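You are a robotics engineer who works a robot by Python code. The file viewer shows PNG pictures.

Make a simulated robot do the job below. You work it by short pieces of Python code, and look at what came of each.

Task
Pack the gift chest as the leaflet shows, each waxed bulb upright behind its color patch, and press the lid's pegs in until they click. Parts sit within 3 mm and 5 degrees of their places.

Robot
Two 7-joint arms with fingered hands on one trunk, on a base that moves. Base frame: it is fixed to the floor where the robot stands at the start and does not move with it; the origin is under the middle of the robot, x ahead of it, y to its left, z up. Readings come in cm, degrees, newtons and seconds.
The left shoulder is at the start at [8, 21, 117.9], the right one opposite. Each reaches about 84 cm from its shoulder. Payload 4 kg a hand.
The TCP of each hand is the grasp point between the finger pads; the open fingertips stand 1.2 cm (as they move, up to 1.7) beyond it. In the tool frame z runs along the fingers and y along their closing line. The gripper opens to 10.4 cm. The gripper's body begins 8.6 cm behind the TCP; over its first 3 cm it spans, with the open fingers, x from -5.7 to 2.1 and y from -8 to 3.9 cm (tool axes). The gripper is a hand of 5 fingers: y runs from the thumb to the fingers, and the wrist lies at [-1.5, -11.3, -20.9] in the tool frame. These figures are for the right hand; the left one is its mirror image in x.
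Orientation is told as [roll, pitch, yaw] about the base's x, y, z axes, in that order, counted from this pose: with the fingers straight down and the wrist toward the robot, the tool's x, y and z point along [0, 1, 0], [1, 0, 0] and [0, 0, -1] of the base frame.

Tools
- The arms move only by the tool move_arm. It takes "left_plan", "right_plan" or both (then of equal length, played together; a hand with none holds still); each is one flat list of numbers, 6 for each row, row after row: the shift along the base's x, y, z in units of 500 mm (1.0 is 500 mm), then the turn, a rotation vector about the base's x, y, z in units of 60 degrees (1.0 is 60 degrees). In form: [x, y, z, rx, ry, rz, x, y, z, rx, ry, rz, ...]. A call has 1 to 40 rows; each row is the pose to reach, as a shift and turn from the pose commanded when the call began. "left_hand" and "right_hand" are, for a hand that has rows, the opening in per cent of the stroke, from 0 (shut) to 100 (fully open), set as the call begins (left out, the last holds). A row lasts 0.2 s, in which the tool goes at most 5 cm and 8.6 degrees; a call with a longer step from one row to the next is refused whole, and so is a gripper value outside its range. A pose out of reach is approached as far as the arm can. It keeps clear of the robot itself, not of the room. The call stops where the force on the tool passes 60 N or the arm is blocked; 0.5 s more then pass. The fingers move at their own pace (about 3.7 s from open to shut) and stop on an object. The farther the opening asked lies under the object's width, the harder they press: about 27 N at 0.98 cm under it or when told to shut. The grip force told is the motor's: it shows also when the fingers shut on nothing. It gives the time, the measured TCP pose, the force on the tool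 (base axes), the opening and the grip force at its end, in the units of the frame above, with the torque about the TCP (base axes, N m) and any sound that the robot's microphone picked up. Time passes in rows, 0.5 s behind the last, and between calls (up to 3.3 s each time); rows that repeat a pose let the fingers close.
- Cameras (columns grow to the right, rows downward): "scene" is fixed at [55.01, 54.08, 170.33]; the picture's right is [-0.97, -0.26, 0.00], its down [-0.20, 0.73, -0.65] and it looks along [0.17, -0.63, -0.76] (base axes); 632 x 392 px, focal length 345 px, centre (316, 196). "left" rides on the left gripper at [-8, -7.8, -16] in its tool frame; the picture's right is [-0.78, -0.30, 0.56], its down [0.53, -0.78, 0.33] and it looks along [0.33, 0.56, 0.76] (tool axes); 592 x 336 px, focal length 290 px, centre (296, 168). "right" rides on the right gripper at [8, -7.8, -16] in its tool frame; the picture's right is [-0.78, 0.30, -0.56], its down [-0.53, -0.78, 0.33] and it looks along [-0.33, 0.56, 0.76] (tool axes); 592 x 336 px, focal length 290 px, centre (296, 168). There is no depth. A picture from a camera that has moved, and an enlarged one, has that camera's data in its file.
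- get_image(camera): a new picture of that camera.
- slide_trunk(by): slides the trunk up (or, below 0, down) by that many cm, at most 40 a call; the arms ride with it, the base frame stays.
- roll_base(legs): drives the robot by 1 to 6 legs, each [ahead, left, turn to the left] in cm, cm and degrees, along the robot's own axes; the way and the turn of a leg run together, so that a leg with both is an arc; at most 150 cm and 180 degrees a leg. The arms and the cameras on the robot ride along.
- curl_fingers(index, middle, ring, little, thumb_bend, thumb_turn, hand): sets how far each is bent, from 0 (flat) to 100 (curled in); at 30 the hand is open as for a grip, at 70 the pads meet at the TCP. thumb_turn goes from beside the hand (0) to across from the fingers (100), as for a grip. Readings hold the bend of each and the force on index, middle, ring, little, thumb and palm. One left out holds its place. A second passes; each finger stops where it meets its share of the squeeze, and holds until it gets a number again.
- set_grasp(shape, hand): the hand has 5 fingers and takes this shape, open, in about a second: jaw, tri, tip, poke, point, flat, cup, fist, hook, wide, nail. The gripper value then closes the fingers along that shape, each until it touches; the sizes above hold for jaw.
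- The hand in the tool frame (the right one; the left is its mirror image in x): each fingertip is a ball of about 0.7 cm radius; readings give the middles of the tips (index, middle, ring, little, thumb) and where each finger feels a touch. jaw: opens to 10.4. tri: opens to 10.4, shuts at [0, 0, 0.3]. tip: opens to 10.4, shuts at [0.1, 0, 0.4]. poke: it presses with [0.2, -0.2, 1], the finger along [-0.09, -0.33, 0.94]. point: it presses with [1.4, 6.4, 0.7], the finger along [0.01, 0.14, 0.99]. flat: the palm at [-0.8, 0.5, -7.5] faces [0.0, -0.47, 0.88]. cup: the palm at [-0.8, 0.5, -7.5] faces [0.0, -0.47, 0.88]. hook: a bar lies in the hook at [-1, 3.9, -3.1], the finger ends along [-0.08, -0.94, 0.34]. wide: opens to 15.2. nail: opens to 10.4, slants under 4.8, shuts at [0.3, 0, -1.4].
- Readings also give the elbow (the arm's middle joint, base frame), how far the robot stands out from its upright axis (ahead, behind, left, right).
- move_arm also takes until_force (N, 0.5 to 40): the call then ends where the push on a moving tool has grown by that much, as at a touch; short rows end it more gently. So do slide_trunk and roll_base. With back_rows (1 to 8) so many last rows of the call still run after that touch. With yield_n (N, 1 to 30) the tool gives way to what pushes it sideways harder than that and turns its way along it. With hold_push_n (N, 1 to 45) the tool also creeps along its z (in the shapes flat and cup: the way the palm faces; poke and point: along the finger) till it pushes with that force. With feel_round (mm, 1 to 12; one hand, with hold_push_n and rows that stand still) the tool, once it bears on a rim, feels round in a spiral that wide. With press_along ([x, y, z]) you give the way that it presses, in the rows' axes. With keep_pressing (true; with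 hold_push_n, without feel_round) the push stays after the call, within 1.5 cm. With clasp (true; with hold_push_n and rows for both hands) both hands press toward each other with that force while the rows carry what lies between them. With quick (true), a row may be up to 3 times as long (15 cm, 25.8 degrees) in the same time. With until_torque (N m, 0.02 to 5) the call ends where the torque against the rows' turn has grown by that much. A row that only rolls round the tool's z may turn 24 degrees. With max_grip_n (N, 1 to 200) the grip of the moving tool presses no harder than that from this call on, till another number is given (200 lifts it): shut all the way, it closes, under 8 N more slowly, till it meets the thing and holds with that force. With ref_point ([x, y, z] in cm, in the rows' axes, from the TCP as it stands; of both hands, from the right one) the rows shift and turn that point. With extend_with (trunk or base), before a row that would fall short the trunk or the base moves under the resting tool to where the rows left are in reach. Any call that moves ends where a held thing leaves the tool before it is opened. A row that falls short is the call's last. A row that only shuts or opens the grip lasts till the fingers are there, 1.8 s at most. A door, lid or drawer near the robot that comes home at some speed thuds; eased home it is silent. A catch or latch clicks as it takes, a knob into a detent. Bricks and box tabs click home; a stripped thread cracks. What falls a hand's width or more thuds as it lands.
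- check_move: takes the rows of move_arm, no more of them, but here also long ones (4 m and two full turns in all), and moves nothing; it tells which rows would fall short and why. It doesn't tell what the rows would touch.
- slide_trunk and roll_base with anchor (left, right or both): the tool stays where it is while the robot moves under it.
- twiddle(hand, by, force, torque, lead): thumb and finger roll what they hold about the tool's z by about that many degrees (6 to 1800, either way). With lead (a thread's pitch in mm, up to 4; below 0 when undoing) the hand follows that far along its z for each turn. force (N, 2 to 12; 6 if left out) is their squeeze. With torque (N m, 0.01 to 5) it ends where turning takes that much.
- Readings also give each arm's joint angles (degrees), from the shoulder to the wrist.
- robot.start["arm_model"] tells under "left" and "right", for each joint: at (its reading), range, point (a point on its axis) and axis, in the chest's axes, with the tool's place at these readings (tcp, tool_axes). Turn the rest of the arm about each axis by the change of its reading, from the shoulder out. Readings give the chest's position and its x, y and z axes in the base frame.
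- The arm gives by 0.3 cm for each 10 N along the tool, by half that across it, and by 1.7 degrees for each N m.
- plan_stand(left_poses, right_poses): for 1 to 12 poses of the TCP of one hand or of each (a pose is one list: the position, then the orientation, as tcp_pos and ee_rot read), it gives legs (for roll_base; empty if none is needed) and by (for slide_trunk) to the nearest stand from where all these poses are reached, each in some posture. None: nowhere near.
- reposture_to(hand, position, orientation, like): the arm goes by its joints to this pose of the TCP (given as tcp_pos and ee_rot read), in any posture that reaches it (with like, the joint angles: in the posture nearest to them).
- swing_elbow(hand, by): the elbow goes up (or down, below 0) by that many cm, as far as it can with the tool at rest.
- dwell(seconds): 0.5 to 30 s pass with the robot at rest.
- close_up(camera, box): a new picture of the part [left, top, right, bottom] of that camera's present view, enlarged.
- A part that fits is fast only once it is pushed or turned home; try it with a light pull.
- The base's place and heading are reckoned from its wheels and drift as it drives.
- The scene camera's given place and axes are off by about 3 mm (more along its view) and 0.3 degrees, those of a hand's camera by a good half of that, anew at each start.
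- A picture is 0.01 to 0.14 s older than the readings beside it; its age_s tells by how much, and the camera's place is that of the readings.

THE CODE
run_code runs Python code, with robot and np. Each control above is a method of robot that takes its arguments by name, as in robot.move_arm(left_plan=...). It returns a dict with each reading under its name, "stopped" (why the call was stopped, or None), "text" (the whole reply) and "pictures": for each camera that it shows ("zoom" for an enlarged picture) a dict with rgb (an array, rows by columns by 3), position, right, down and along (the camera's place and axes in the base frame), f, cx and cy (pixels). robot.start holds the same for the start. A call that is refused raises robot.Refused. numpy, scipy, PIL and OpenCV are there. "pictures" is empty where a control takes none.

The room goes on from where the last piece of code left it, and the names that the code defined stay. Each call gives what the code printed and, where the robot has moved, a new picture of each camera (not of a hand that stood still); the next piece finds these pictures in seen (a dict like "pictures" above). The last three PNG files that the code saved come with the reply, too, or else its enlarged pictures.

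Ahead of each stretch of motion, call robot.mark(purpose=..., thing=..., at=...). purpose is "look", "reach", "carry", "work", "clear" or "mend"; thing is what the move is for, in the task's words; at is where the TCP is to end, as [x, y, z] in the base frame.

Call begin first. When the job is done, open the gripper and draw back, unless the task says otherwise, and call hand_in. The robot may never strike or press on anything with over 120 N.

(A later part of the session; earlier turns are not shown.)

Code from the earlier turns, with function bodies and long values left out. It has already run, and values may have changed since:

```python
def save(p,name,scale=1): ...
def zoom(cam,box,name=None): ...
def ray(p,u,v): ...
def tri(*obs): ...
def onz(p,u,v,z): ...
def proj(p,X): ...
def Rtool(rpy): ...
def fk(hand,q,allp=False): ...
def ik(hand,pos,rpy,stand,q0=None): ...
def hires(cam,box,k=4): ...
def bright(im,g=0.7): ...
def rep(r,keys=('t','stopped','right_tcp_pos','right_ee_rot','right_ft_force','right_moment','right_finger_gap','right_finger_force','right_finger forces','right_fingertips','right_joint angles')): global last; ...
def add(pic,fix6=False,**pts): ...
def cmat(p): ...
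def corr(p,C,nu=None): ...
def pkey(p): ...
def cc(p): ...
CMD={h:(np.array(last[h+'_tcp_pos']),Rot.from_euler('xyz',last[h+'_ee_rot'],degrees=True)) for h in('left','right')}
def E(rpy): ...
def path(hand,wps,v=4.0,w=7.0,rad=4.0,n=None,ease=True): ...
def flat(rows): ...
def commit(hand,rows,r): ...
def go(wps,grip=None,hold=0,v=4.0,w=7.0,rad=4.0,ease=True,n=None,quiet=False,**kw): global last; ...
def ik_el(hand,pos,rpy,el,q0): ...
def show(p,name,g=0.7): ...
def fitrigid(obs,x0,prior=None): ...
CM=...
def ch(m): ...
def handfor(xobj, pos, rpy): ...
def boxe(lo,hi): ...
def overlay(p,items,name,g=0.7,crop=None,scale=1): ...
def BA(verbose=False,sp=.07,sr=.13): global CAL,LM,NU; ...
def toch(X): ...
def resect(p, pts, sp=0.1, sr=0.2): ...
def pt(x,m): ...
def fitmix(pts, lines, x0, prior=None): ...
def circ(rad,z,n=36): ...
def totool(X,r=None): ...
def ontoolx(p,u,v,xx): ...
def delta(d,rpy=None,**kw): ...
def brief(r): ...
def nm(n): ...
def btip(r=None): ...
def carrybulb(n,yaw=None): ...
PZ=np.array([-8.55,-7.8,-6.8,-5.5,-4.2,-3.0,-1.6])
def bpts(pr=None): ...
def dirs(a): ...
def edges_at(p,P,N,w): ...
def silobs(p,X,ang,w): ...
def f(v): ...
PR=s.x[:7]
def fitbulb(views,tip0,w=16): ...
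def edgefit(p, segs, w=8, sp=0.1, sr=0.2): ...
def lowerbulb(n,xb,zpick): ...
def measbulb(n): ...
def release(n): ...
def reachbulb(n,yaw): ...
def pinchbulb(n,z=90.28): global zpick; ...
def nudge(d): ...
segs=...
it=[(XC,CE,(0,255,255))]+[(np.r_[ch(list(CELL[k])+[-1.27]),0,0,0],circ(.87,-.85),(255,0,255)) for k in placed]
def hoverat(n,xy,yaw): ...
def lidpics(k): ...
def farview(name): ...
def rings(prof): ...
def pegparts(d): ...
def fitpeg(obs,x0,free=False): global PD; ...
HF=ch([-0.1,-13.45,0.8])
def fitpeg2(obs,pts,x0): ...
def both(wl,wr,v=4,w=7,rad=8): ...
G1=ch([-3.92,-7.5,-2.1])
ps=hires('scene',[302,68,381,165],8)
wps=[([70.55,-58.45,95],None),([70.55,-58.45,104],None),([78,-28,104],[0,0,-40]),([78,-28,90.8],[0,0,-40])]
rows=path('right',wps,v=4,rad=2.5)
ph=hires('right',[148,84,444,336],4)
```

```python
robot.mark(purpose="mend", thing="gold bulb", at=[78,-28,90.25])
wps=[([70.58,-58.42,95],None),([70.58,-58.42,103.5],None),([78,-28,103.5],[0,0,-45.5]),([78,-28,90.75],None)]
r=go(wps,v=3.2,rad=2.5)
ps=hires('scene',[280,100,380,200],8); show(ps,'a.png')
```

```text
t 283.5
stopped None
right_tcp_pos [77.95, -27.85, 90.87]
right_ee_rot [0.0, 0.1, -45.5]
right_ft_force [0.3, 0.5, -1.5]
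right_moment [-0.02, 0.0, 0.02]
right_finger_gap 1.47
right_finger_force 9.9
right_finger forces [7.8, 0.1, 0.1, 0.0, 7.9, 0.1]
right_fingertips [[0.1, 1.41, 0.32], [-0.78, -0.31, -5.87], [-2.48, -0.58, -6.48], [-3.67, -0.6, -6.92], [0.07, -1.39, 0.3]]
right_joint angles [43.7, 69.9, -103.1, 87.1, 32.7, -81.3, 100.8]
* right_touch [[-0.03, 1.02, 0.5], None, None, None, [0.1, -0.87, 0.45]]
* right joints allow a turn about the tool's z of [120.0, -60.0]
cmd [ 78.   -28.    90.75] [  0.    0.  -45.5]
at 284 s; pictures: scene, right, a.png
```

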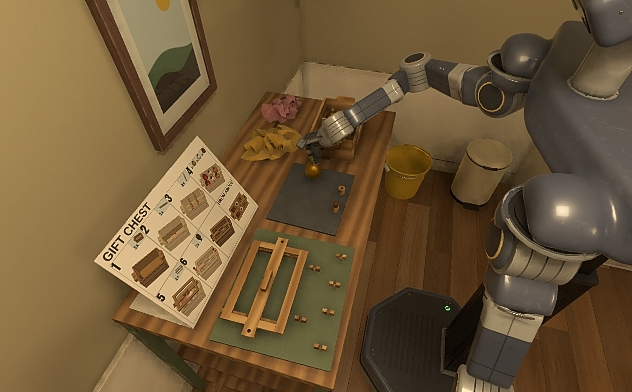

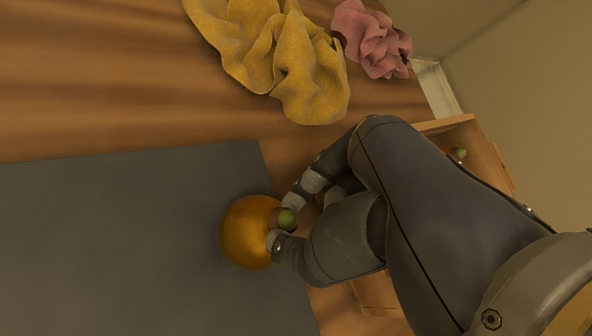

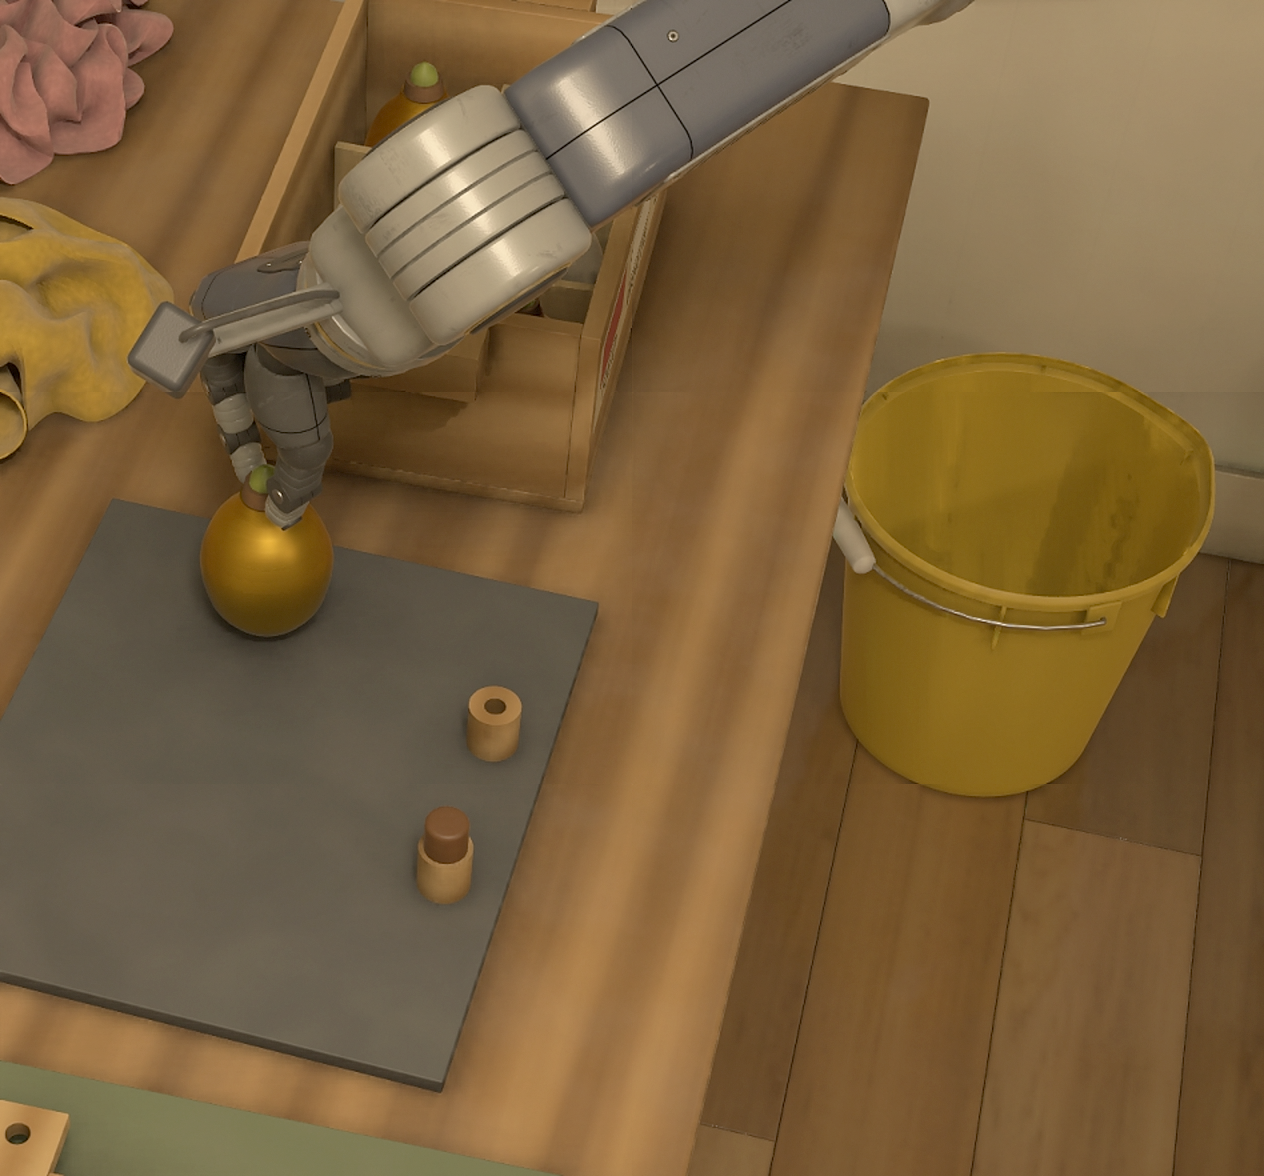

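```python
r=go([([78,-28,90.05],None)],v=0.4,until_force=3,hold=2)
```

```text
t 285.5
stopped None
right_tcp_pos [77.95, -27.97, 90.26]
right_ee_rot [0.0, 0.1, -45.5]
right_ft_force [-0.2, 0.9, 0.5]
right_moment [0.01, 0.01, 0.02]
right_finger_gap 1.47
right_finger_force 10.1
right_finger forces [8.0, 0.0, 0.0, 0.0, 8.6, 0.0]
right_fingertips [[0.1, 1.41, 0.32], [-0.78, -0.31, -5.87], [-2.48, -0.58, -6.48], [-3.67, -0.6, -6.92], [0.07, -1.39, 0.3]]
right_joint angles [43.8, 69.1, -103.5, 86.4, 31.9, -80.5, 100.9]
* left_mean force [0.19, -0.16, 0.02]
* right_mean force [0.19, 0.37, 0.48]
* right_touch [[-0.03, 1.04, 0.44], None, None, None, [0.11, -0.97, 0.39]]
* right joints allow a turn about the tool's z of [120.0, -60.0]
cmd [ 78.   -28.    90.05] [  0.    0.  -45.5]
at 285 s; pictures: scene, right
```

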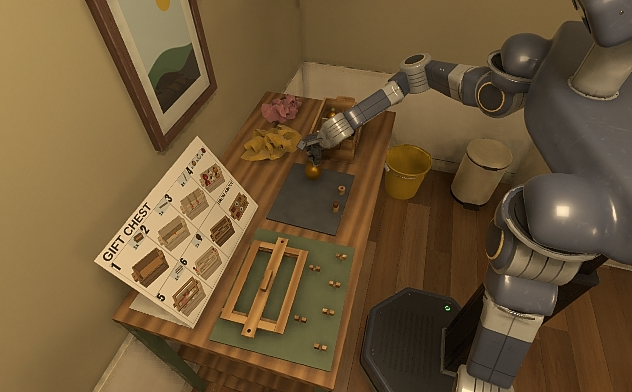

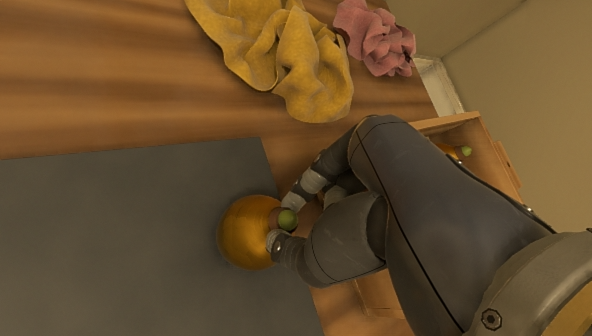

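```python
D0=ch([-1.95,-3.65,-4.5]); print(D0)
r=go([],grip=30,quiet=True)
robot.mark(purpose="mend", thing="short divider", at=[float(x) for x in D0])
r=go([([78,-28,94],None),([77.5,-30,99],[0,0,-48])],v=3.5,rad=2,quiet=True)
pg1=hires('right',[0,84,444,336],4); pg1s=hires('scene',[280,130,359,179],8)
r=robot.set_grasp(shape='tri',hand='right')
wps=[([D0[0],D0[1],100],[-7,0,-89]),([D0[0],D0[1],93.5],None)]
rows=path('right',wps,v=3,rad=4)
print(len(rows),robot.check_move(right_plan=flat(rows))['text'])
print(HF)
show(pg1,'b.png'); show(pg1s,'a.png')
```

```text
[ 72.71138539 -54.40757689  87.91200199]
12 every row is in reach
right fingertips at the last pose, as now bent (base frame): [[73.5, -60.3, 93.2], [71.8, -60.4, 93.3], [70.8, -53.8, 99.3], [69.8, -53.7, 100.2], [72.5, -48.6, 93.4]]
[ 74.69391223 -64.18162863  93.21200199]
at 290 s; pictures: scene, right, b.png, a.png
```

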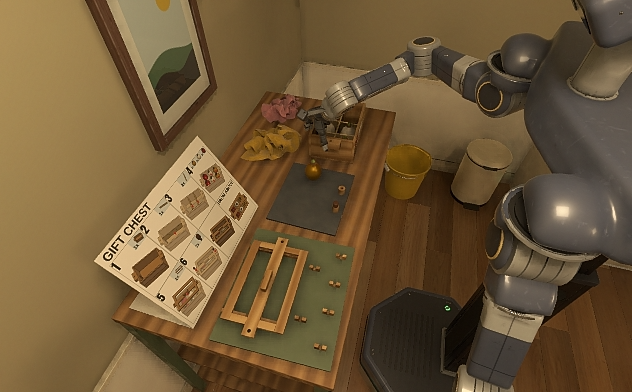

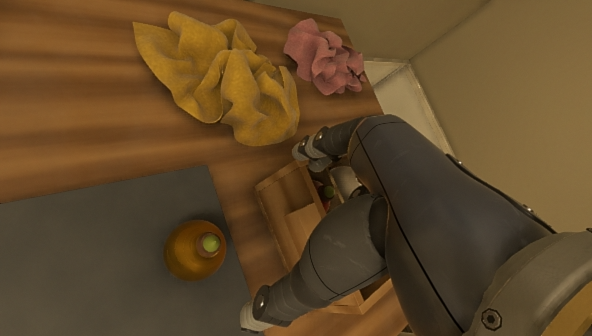

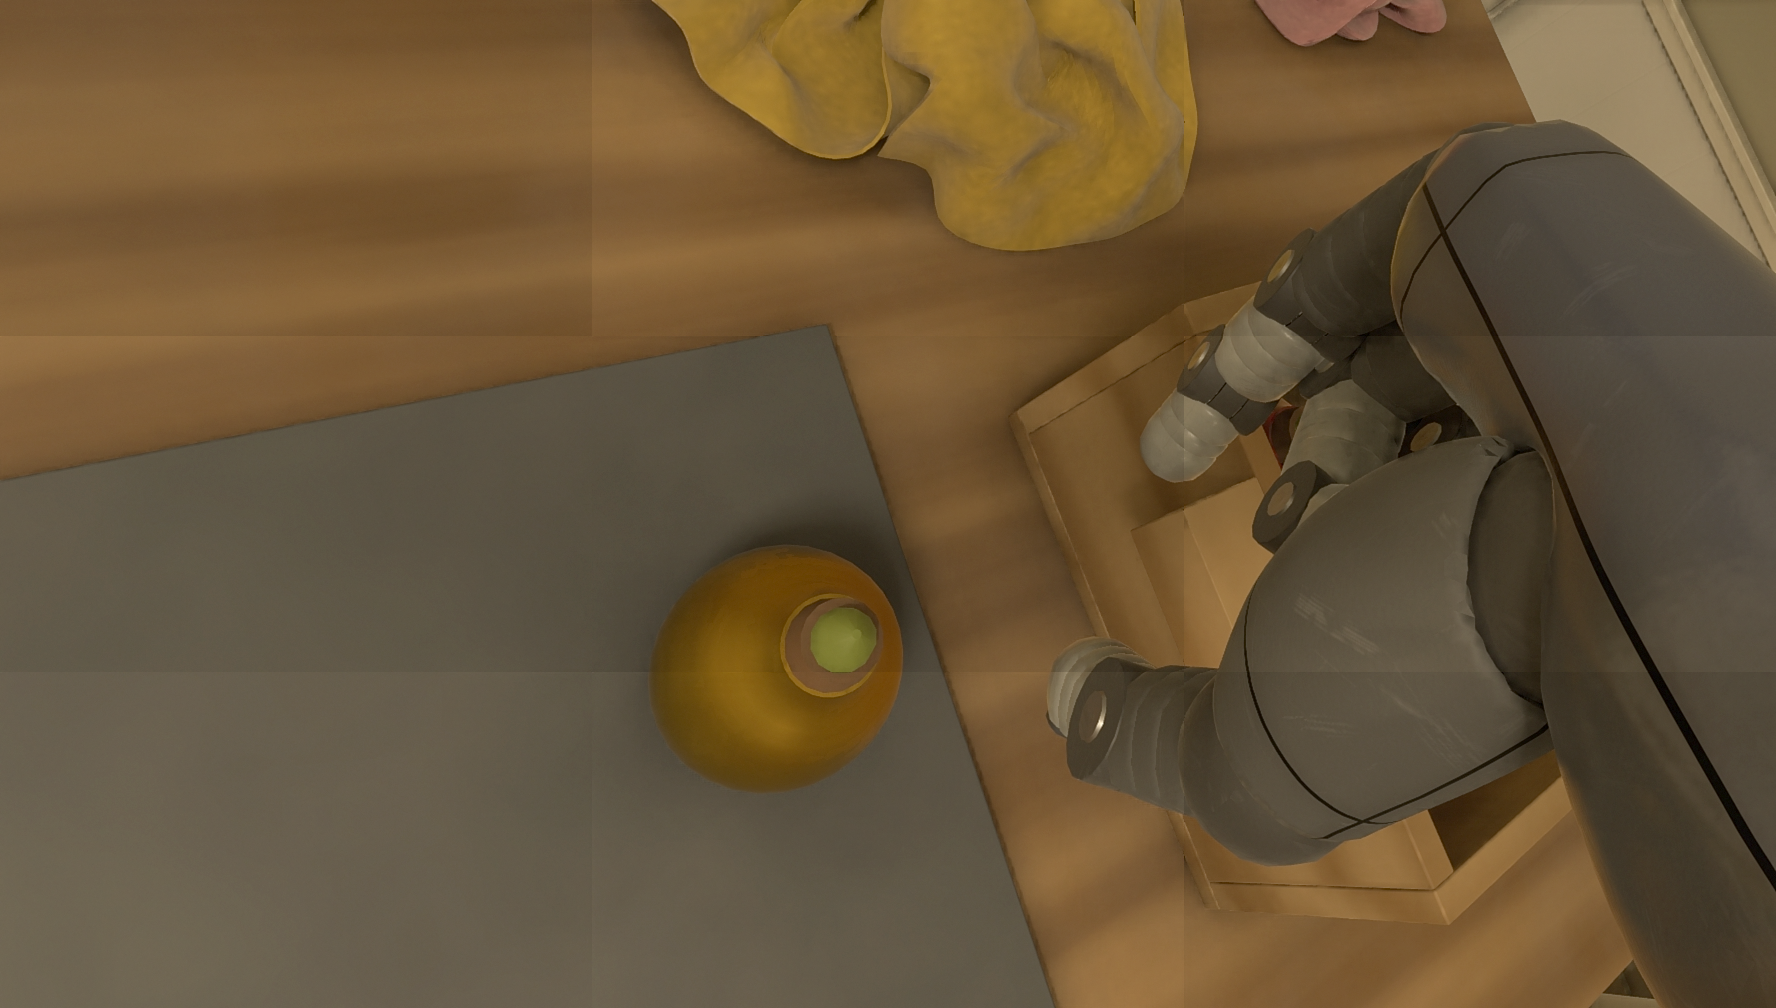

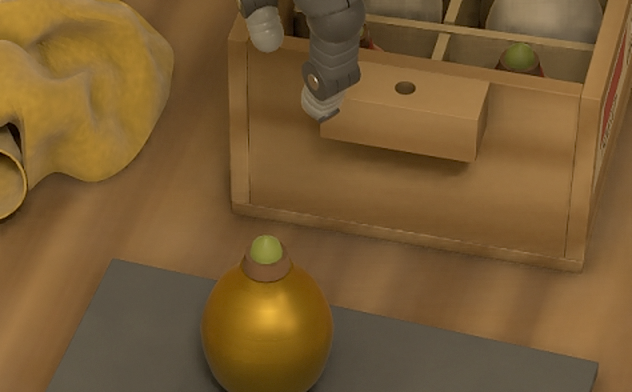

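```python
print('gold1 tip',onz(pg1,857,633,91.1),onz(pg1s,266,238,91.1))
r=go(wps,grip=18,v=3,rad=4)
ps=hires('scene',[302,68,381,165],8); ph=hires('right',[148,84,444,336],4)
overlay(ps,it,'a.png'); overlay(ph,it,'b.png',g=0.55)
```

```text
gold1 tip [ 78.17 -27.81  91.1 ] [ 77.81 -27.46  91.1 ]
t 295.3
stopped None
right_tcp_pos [72.64, -54.5, 93.57]
right_ee_rot [-7.1, -0.2, -88.8]
right_ft_force [0.0, 0.3, -0.4]
right_moment [-0.03, -0.01, 0.01]
right_finger_gap 1.78
right_finger_force 0.0
right_finger forces [0.0, 0.0, 0.1, 0.0, 0.1, 0.0]
right_fingertips [[0.95, 1.65, 0.4], [-0.91, 1.7, 0.43], [-2.51, -0.69, -5.52], [-3.66, -0.82, -6.22], [0.01, -1.76, 0.33]]
right_joint angles [59.6, 74.6, -95.9, 65.7, 42.1, -90.3, 98.1]
* right joints allow a turn about the tool's z of [60.0, -150.0]
cmd [ 72.71 -54.41  93.5 ] [ -7.   0. -89.]
at 295 s; pictures: scene, right, a.png, b.png
```

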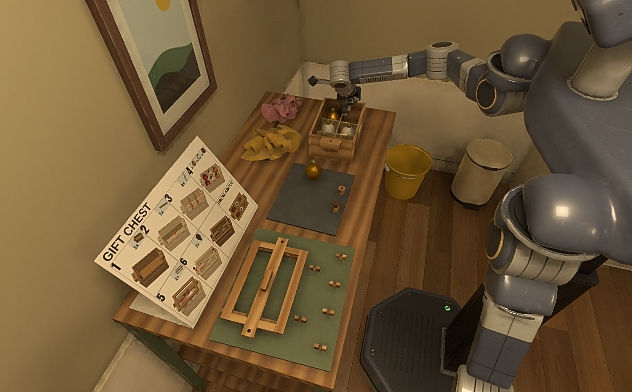

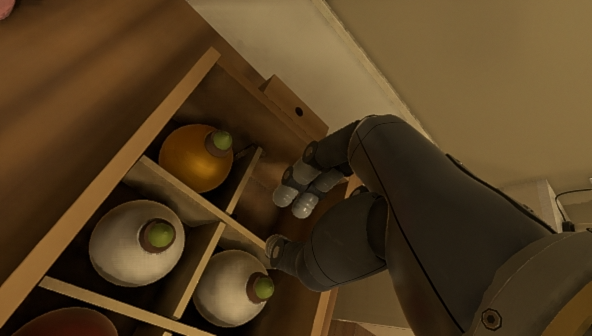

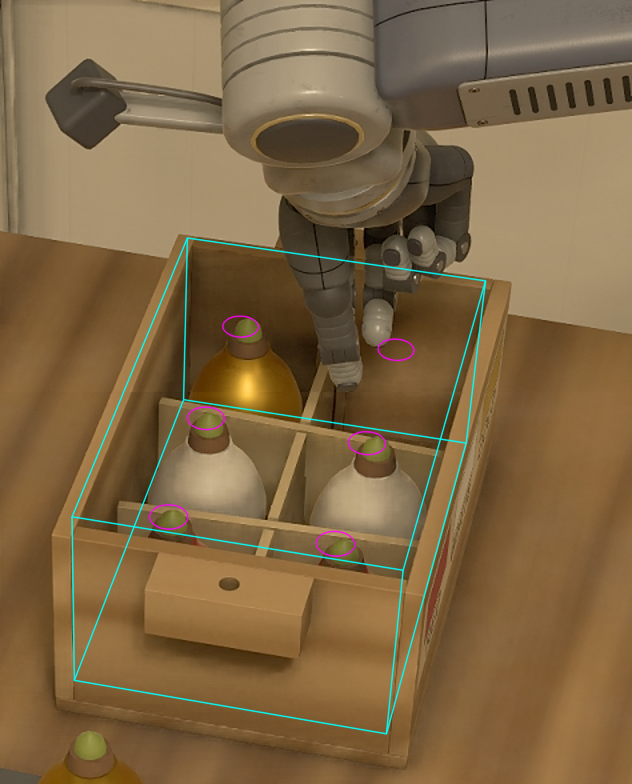

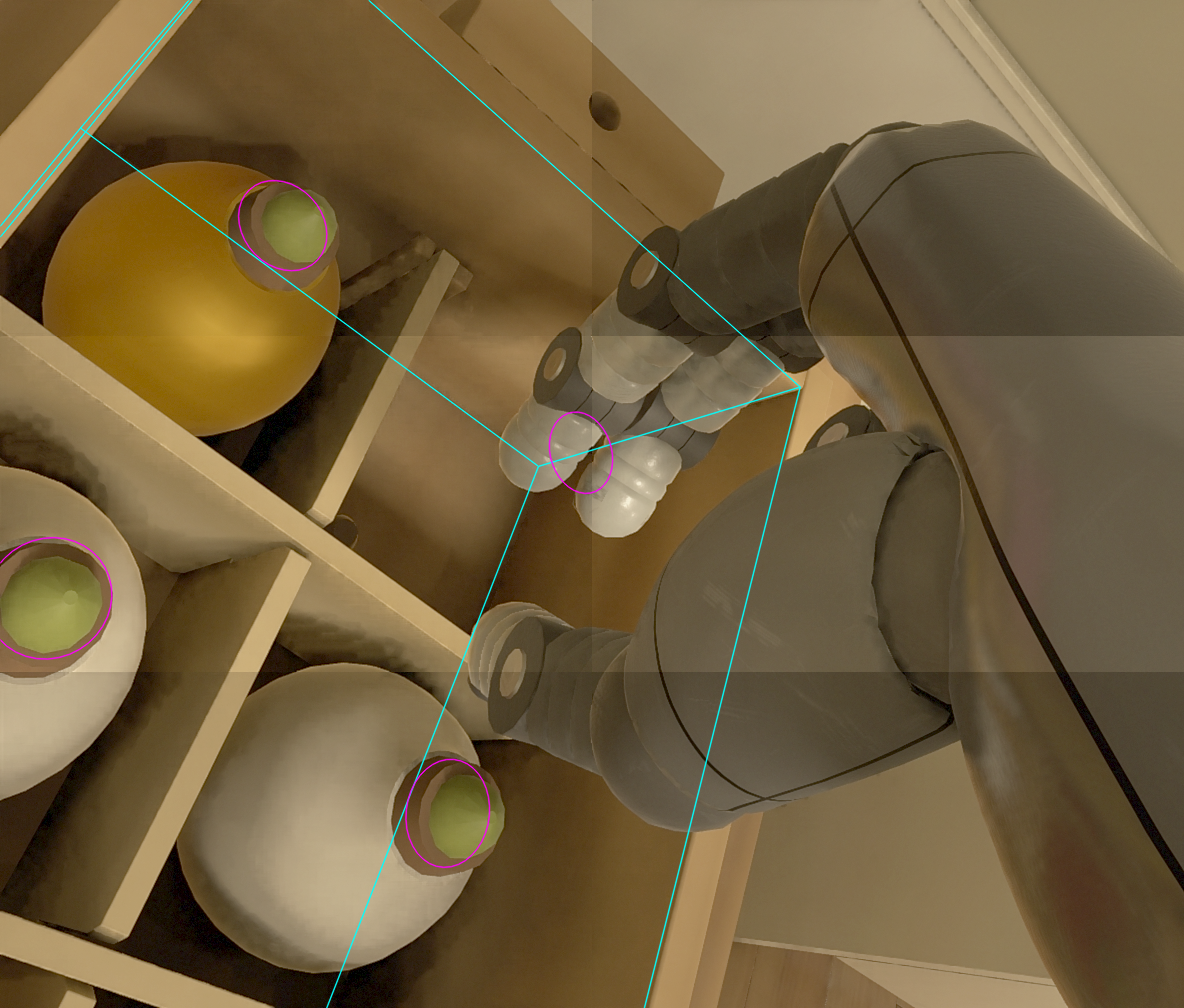

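```python
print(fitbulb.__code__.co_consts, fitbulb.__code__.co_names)
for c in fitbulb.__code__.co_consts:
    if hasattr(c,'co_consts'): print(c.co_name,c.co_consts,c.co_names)
print(CM)
print(segs[:3], len(segs))
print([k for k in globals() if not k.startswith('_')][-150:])
pz=hires('right',[190,180,264,250],8); show(pz,'c.png',g=0.45)
```

```text
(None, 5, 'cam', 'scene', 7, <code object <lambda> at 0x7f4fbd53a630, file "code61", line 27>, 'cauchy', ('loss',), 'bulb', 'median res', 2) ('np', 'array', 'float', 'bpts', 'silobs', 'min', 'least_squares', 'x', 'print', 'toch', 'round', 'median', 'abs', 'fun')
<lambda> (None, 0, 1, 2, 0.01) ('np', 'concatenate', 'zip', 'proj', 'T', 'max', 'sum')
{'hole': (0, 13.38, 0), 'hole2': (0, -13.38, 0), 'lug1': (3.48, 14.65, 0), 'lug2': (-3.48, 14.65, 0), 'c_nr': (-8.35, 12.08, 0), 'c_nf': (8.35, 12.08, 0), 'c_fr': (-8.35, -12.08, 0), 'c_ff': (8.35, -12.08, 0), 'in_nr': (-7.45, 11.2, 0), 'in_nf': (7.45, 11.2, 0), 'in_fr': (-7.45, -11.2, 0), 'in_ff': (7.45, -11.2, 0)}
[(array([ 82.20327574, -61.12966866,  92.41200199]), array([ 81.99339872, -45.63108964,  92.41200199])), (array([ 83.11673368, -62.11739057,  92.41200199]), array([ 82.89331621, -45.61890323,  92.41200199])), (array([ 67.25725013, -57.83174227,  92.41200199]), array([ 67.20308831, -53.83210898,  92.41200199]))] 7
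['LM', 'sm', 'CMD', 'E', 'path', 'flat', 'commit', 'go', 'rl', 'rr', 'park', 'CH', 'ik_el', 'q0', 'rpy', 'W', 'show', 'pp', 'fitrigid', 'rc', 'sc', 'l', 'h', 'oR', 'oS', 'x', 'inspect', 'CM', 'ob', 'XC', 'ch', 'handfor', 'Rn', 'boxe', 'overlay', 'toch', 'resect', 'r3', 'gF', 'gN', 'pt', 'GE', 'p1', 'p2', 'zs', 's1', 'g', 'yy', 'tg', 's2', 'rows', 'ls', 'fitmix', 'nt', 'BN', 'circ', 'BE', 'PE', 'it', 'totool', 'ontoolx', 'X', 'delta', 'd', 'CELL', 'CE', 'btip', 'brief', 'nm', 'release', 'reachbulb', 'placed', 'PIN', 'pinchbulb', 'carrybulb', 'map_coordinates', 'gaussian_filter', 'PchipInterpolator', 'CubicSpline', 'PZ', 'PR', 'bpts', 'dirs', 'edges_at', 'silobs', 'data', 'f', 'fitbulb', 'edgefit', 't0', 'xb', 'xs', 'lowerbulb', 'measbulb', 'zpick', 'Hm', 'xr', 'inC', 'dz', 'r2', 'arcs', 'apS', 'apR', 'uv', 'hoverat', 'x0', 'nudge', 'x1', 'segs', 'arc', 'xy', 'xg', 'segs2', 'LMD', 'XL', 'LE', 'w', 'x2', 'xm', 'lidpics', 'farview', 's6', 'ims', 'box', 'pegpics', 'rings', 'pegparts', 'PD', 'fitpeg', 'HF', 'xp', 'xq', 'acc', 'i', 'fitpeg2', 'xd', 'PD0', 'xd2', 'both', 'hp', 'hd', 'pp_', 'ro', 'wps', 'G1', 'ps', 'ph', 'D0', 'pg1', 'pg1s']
at 295 s; pictures: c.png
```

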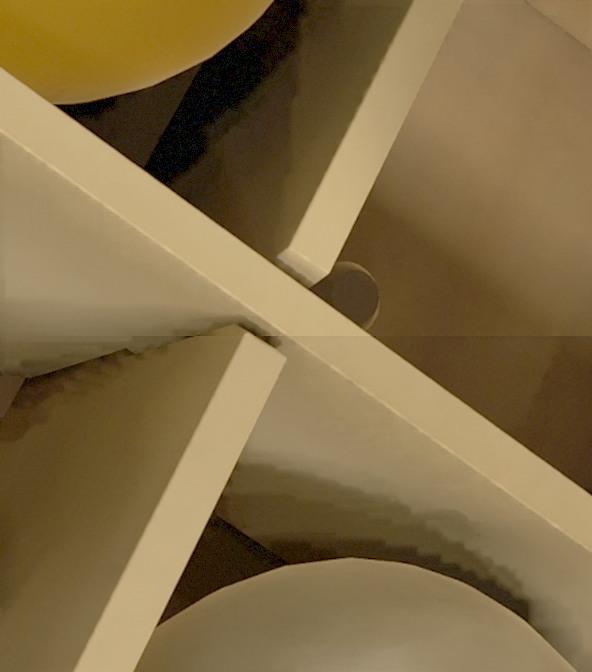

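```python
print(PZ,PR)
# edge-resect the hand picture on chest rim
S=lambda a,b:(ch(a),ch(b))
sg=[S([7.45,-9.0,0],[7.45,-4.2,0]),S([8.35,-8,0],[8.35,-5.2,0]),S([4.3,-11.2,0],[-0.5,-11.2,0])]
try:
    p2=edgefit(ph,sg)
    print(type(p2))
except Exception as e: print(e); p2=ph
for nm,q in (('raw',ph),('fit',p2 if isinstance(p2,dict) else ph)):
    print(nm,'hole',toch(onz(q,604,111,92.41)))
    for lab,uv in dict(d1=(2,297),d2=(2,330),d3=(465,633),d4=(465,665),sl1=(290,546),sl2=(310,561),sl3=(315,509),sl4=(335,520),e1=(443,250),e2=(460,262),n1=(102,922),n2=(128,933)).items():
        print(lab,toch(onz(q,*uv,92.41-4.11)))
    print('peg',toch(onz(q,340,532,92.41-5.8)),'white1',toch(onz(q,493,817,91.15)),'white2',toch(onz(q,71,597,91.15)),'gold2',toch(onz(q,314,217,91.15)))
for lab,uv in dict(a=(162,398),b=(160,405),c=(436,449),d=(434,456)).items(): print(lab,toch(onz(ps,*uv,92.41-4.11)))
```

```text
[-8.55 -7.8  -6.8  -5.5  -4.2  -3.   -1.6 ] [1.45739077 2.26594767 2.66928731 2.88638402 2.64226489 2.05046664
 1.06261146]
pose fix [ 0.05  0.03  0.02  0.03 -0.06  0.05] 37 median res 0.11
<class 'dict'>
raw hole [ -0.09 -13.39  -0.  ]
d1 [ 6.79 -4.31 -4.11]
d2 [ 6.48 -3.82 -4.11]
d3 [-3.99 -3.66 -4.11]
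d4 [-4.27 -3.1  -4.11]
sl1 [ 0.21 -3.28 -4.11]
sl2 [-0.28 -3.24 -4.11]
sl3 [ 0.11 -4.16 -4.11]
sl4 [-0.36 -4.19 -4.11]
e1 [  0.18 -10.91  -4.11]
e2 [ -0.31 -10.96  -4.11]
n1 [ 0.15  3.38 -4.11]
n2 [-0.32  3.39 -4.11]
peg [-1.25 -4.73 -5.8 ] white1 [-4.19 -0.07 -1.26] white2 [ 3.82  0.07 -1.26] gold2 [ 3.68 -7.55 -1.26]
fit hole [  0.01 -13.41  -0.  ]
d1 [ 6.88 -4.3  -4.11]
d2 [ 6.57 -3.82 -4.11]
d3 [-3.92 -3.69 -4.11]
d4 [-4.19 -3.11 -4.11]
sl1 [ 0.29 -3.28 -4.11]
sl2 [-0.2  -3.25 -4.11]
sl3 [ 0.19 -4.16 -4.11]
sl4 [-0.28 -4.2  -4.11]
e1 [  0.28 -10.93  -4.11]
e2 [ -0.21 -10.97  -4.11]
n1 [ 0.22  3.38 -4.11]
n2 [-0.25  3.39 -4.11]
peg [-1.17 -4.74 -5.8 ] white1 [-4.13 -0.09 -1.26] white2 [ 3.89  0.07 -1.26] gold2 [ 3.78 -7.56 -1.26]
a [ 6.87 -3.68 -4.11]
b [ 6.84 -3.11 -4.11]
c [-6.8  -3.   -4.11]
d [-6.81 -2.44 -4.11]
at 295 s; pictures: none, as the robot has not moved
```

```python
D1=ch([-2.02,-3.86,-4.38]); print(D1)
r=go([([D1[0],D1[1],91],None),(D1,None)],grip=13,v=1.0,rad=1,until_force=4)
print(toch(r['right_tcp_pos']))
ps=hires('scene',[302,68,381,165],8); ph=hires('right',[148,84,444,336],4)
overlay(ps,it,'a.png'); overlay(ph,it,'b.png',g=0.55)
```

```text
[ 72.6442353  -54.61850547  88.03200199]
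t 298.0
stopped None
right_tcp_pos [72.69, -54.67, 88.21]
right_ee_rot [-7.1, -0.1, -88.8]
right_ft_force [0.5, -0.6, -0.2]
right_moment [-0.01, -0.01, 0.0]
right_finger_gap 1.15
right_finger_force 0.0
right_finger forces [0.0, 0.0, 0.0, 0.0, 0.1, 0.0]
right_fingertips [[0.78, 1.39, 0.45], [-0.72, 1.4, 0.32], [-2.51, -0.69, -5.52], [-3.66, -0.82, -6.22], [0.0, -1.46, 0.3]]
right_joint angles [57.3, 69.3, -98.5, 59.0, 39.2, -84.0, 99.5]
* right joints allow a turn about the tool's z of [50.0, -140.0]
cmd [ 72.64 -54.62  88.03] [ -7.   0. -89.]
[-1.97 -3.91 -4.2 ]
at 298 s; pictures: scene, right, a.png, b.png
```

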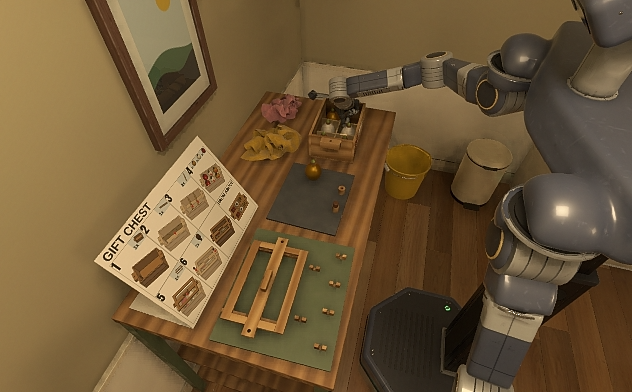

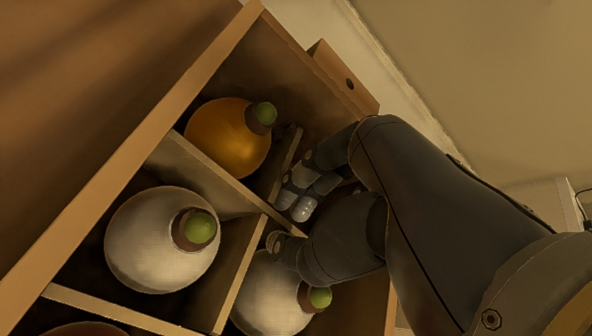

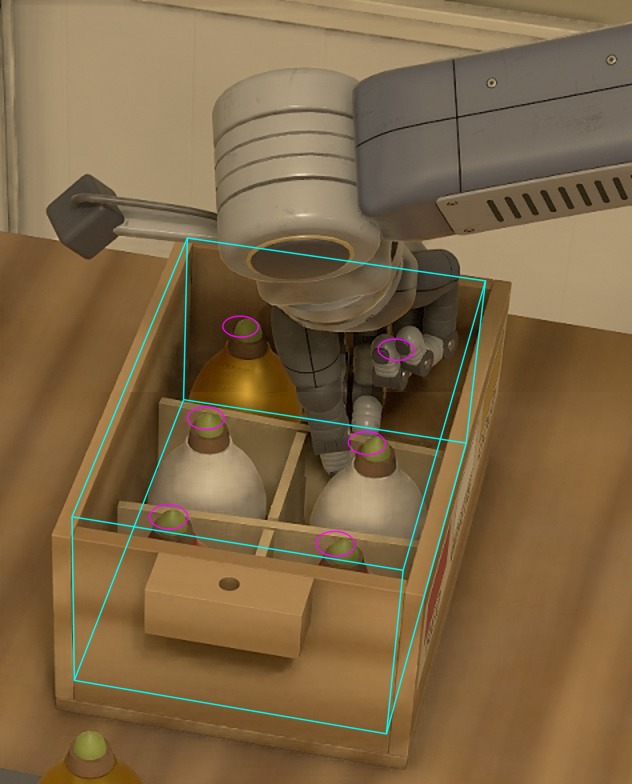

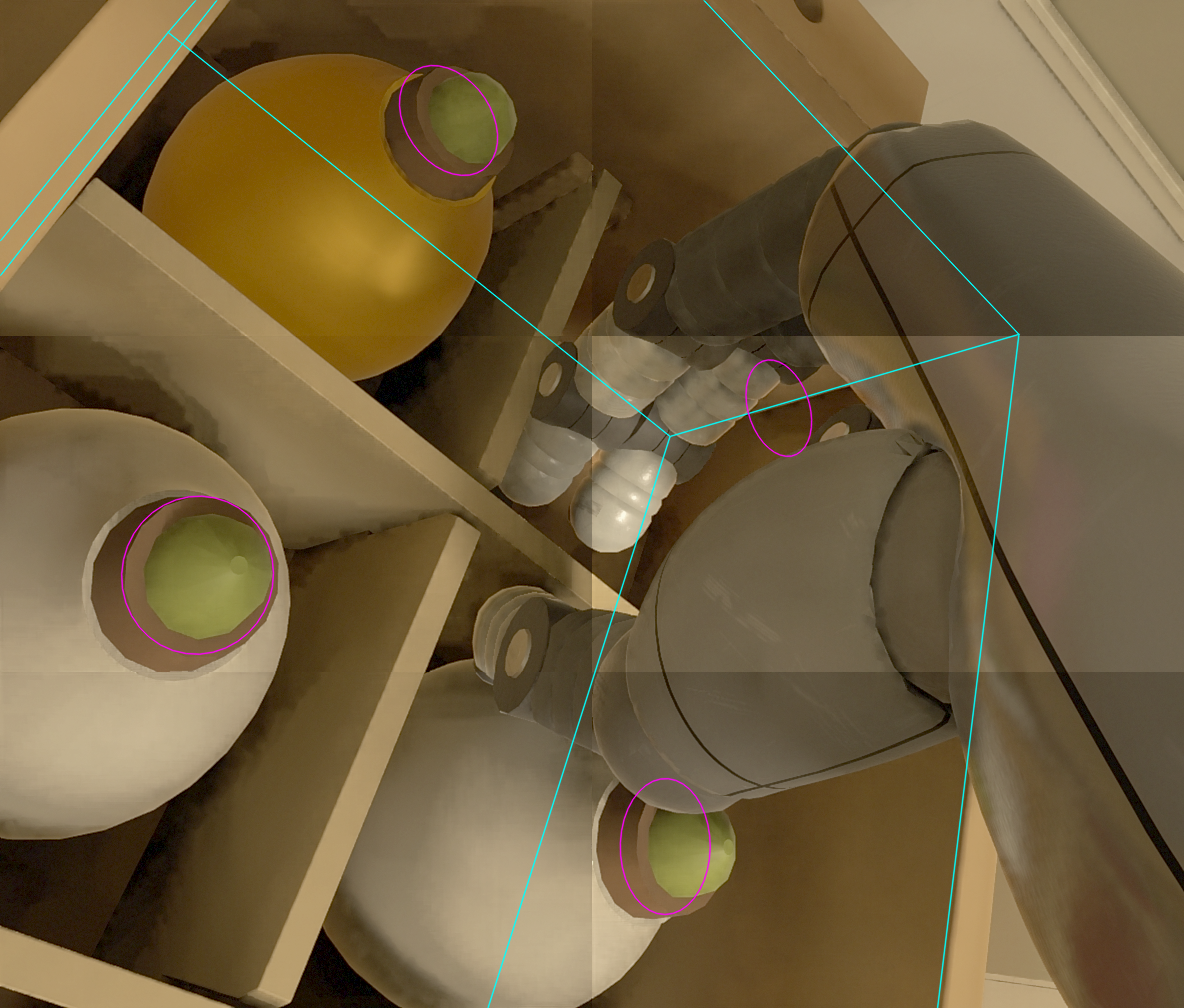

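```python
r=go([(CMD['right'][0]+np.array([0,0.13,-0.15]),None)],v=0.4,quiet=True)
print(toch(r['right_tcp_pos']),r['right_ft_force'])
r=go([],grip=0,max_grip_n=14)
print(toch(r['right_tcp_pos']))
ps=hires('scene',[302,68,381,165],8); ph=hires('right',[148,84,444,336],4)
overlay(ps,it,'a.png'); overlay(ph,it,'b.png',g=0.55)
```

```text
[-2.2  -3.87 -4.4 ] [0.0, -0.1, 0.6]
t 299.7
stopped None
right_tcp_pos [72.47, -54.6, 87.99]
right_ee_rot [-7.0, -0.2, -88.8]
right_ft_force [0.0, 0.0, 0.6]
right_moment [0.02, -0.01, -0.01]
right_finger_gap 0.11
right_finger_force 13.5
right_finger forces [3.7, 3.9, 0.0, 0.0, 7.6, 0.1]
right_fingertips [[0.87, 0.71, 0.4], [-0.91, 0.71, 0.42], [-2.47, -0.77, -5.72], [-3.64, -0.83, -6.28], [0.03, -0.84, 0.25]]
right_joint angles [57.5, 69.2, -98.6, 59.4, 39.0, -84.1, 99.8]
* left_mean force [0.15, 0.09, 0.13]
* right_mean force [0.09, -0.13, 0.29]
* right_touch [[0.91, 0.19, 0.45], [-0.92, 0.21, 0.37], None, None, [0.07, -0.27, 0.3]]
* right joints allow a turn about the tool's z of [50.0, -140.0]
cmd [ 72.64 -54.49  87.88] [ -7.   0. -89.]
[-2.19 -3.84 -4.42]
at 300 s; pictures: scene, right, a.png, b.png
```

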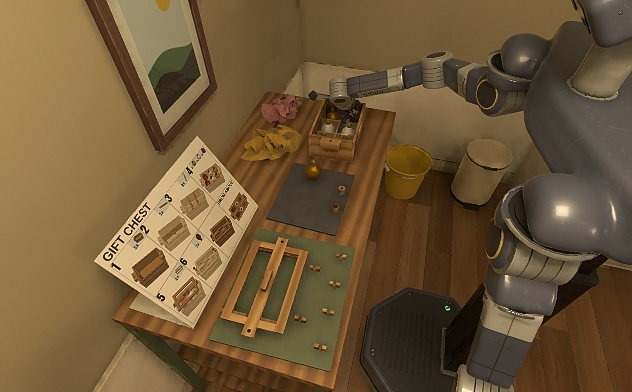

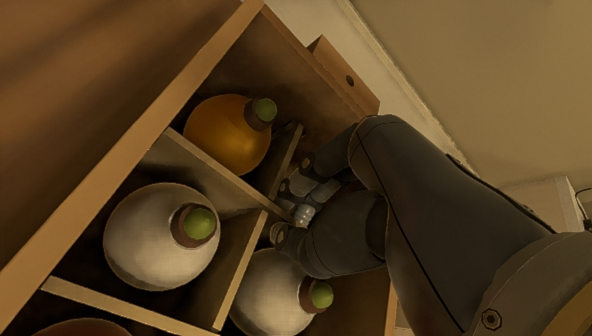

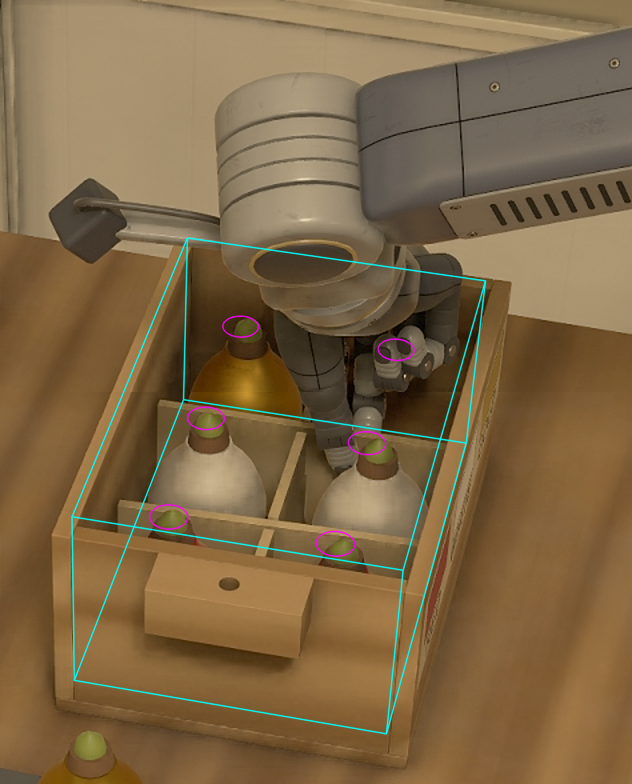

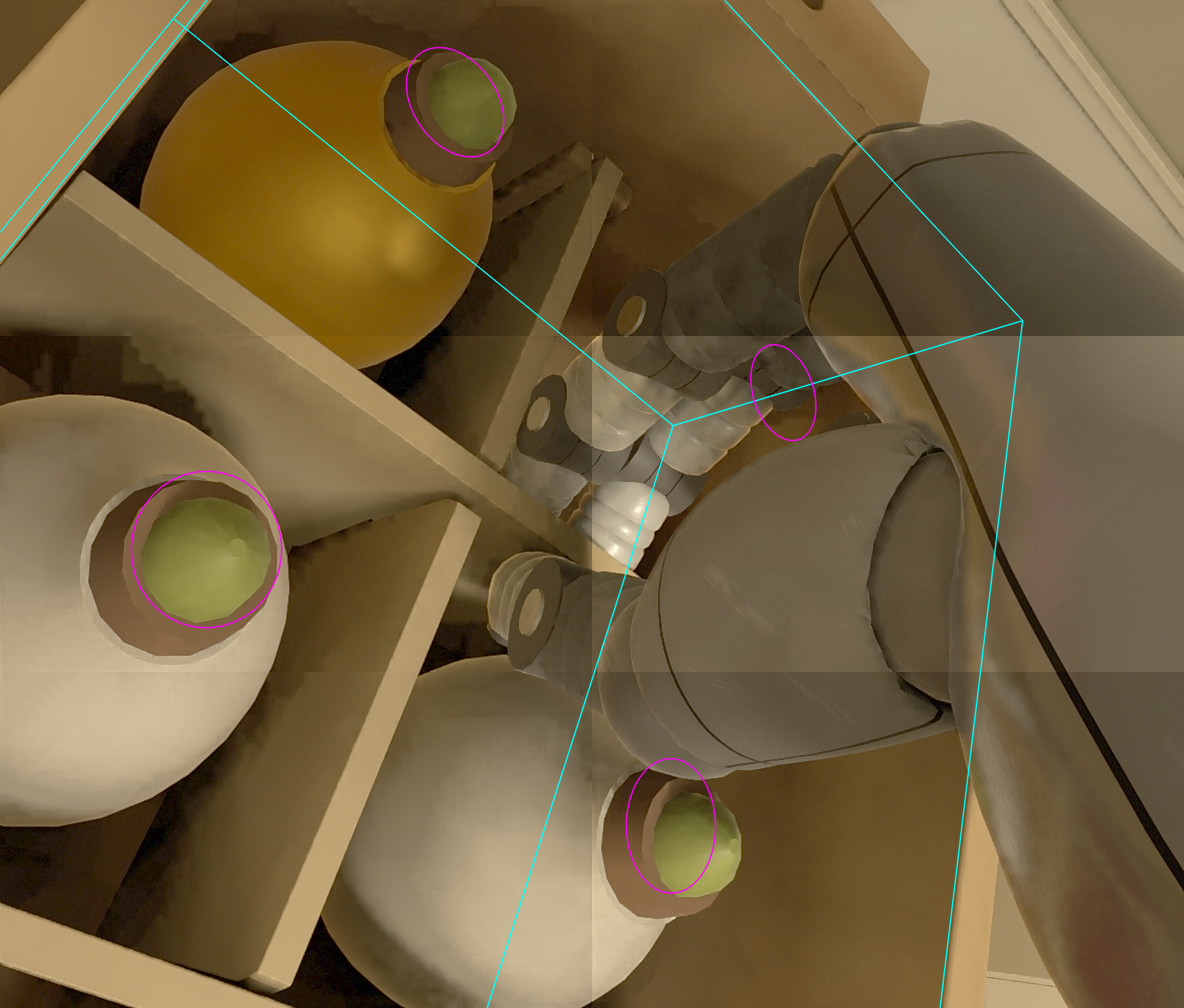

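```python
c0=np.array([72.55,-54.6,87.9])
r=go([(c0+[0,0,1.0],None),(c0+[0,0,6.6],None)],v=1.0,until_force=4)
print(toch(r['right_tcp_pos']))
ps=hires('scene',[302,68,381,165],8); ph=hires('right',[74,84,370,336],4)
overlay(ps,it,'a.png'); overlay(ph,it,'b.png',g=0.55)
```

```text
t 303.1
stopped None
right_tcp_pos [72.5, -54.58, 94.62]
right_ee_rot [-7.0, -0.2, -88.8]
right_ft_force [-0.5, 0.6, -0.5]
right_moment [0.03, 0.03, 0.0]
right_finger_gap 0.11
right_finger_force 14.3
right_finger forces [6.3, 6.4, 0.0, 0.1, 12.7, 0.0]
right_fingertips [[0.87, 0.71, 0.4], [-0.91, 0.71, 0.42], [-2.56, -0.52, -6.44], [-3.74, -0.61, -7.12], [0.03, -0.84, 0.25]]
right_joint angles [60.0, 76.1, -96.2, 66.5, 43.5, -90.8, 98.0]
* right_touch [[0.93, 0.15, 0.42], [-0.94, 0.2, 0.29], None, None, [-0.03, -0.28, 0.32]]
* right joints allow a turn about the tool's z of [60.0, -150.0]
cmd [ 72.55 -54.6   94.5 ] [ -7.   0. -89.]
[-2.16 -3.82  2.21]
at 303 s; pictures: scene, right, a.png, b.png
```

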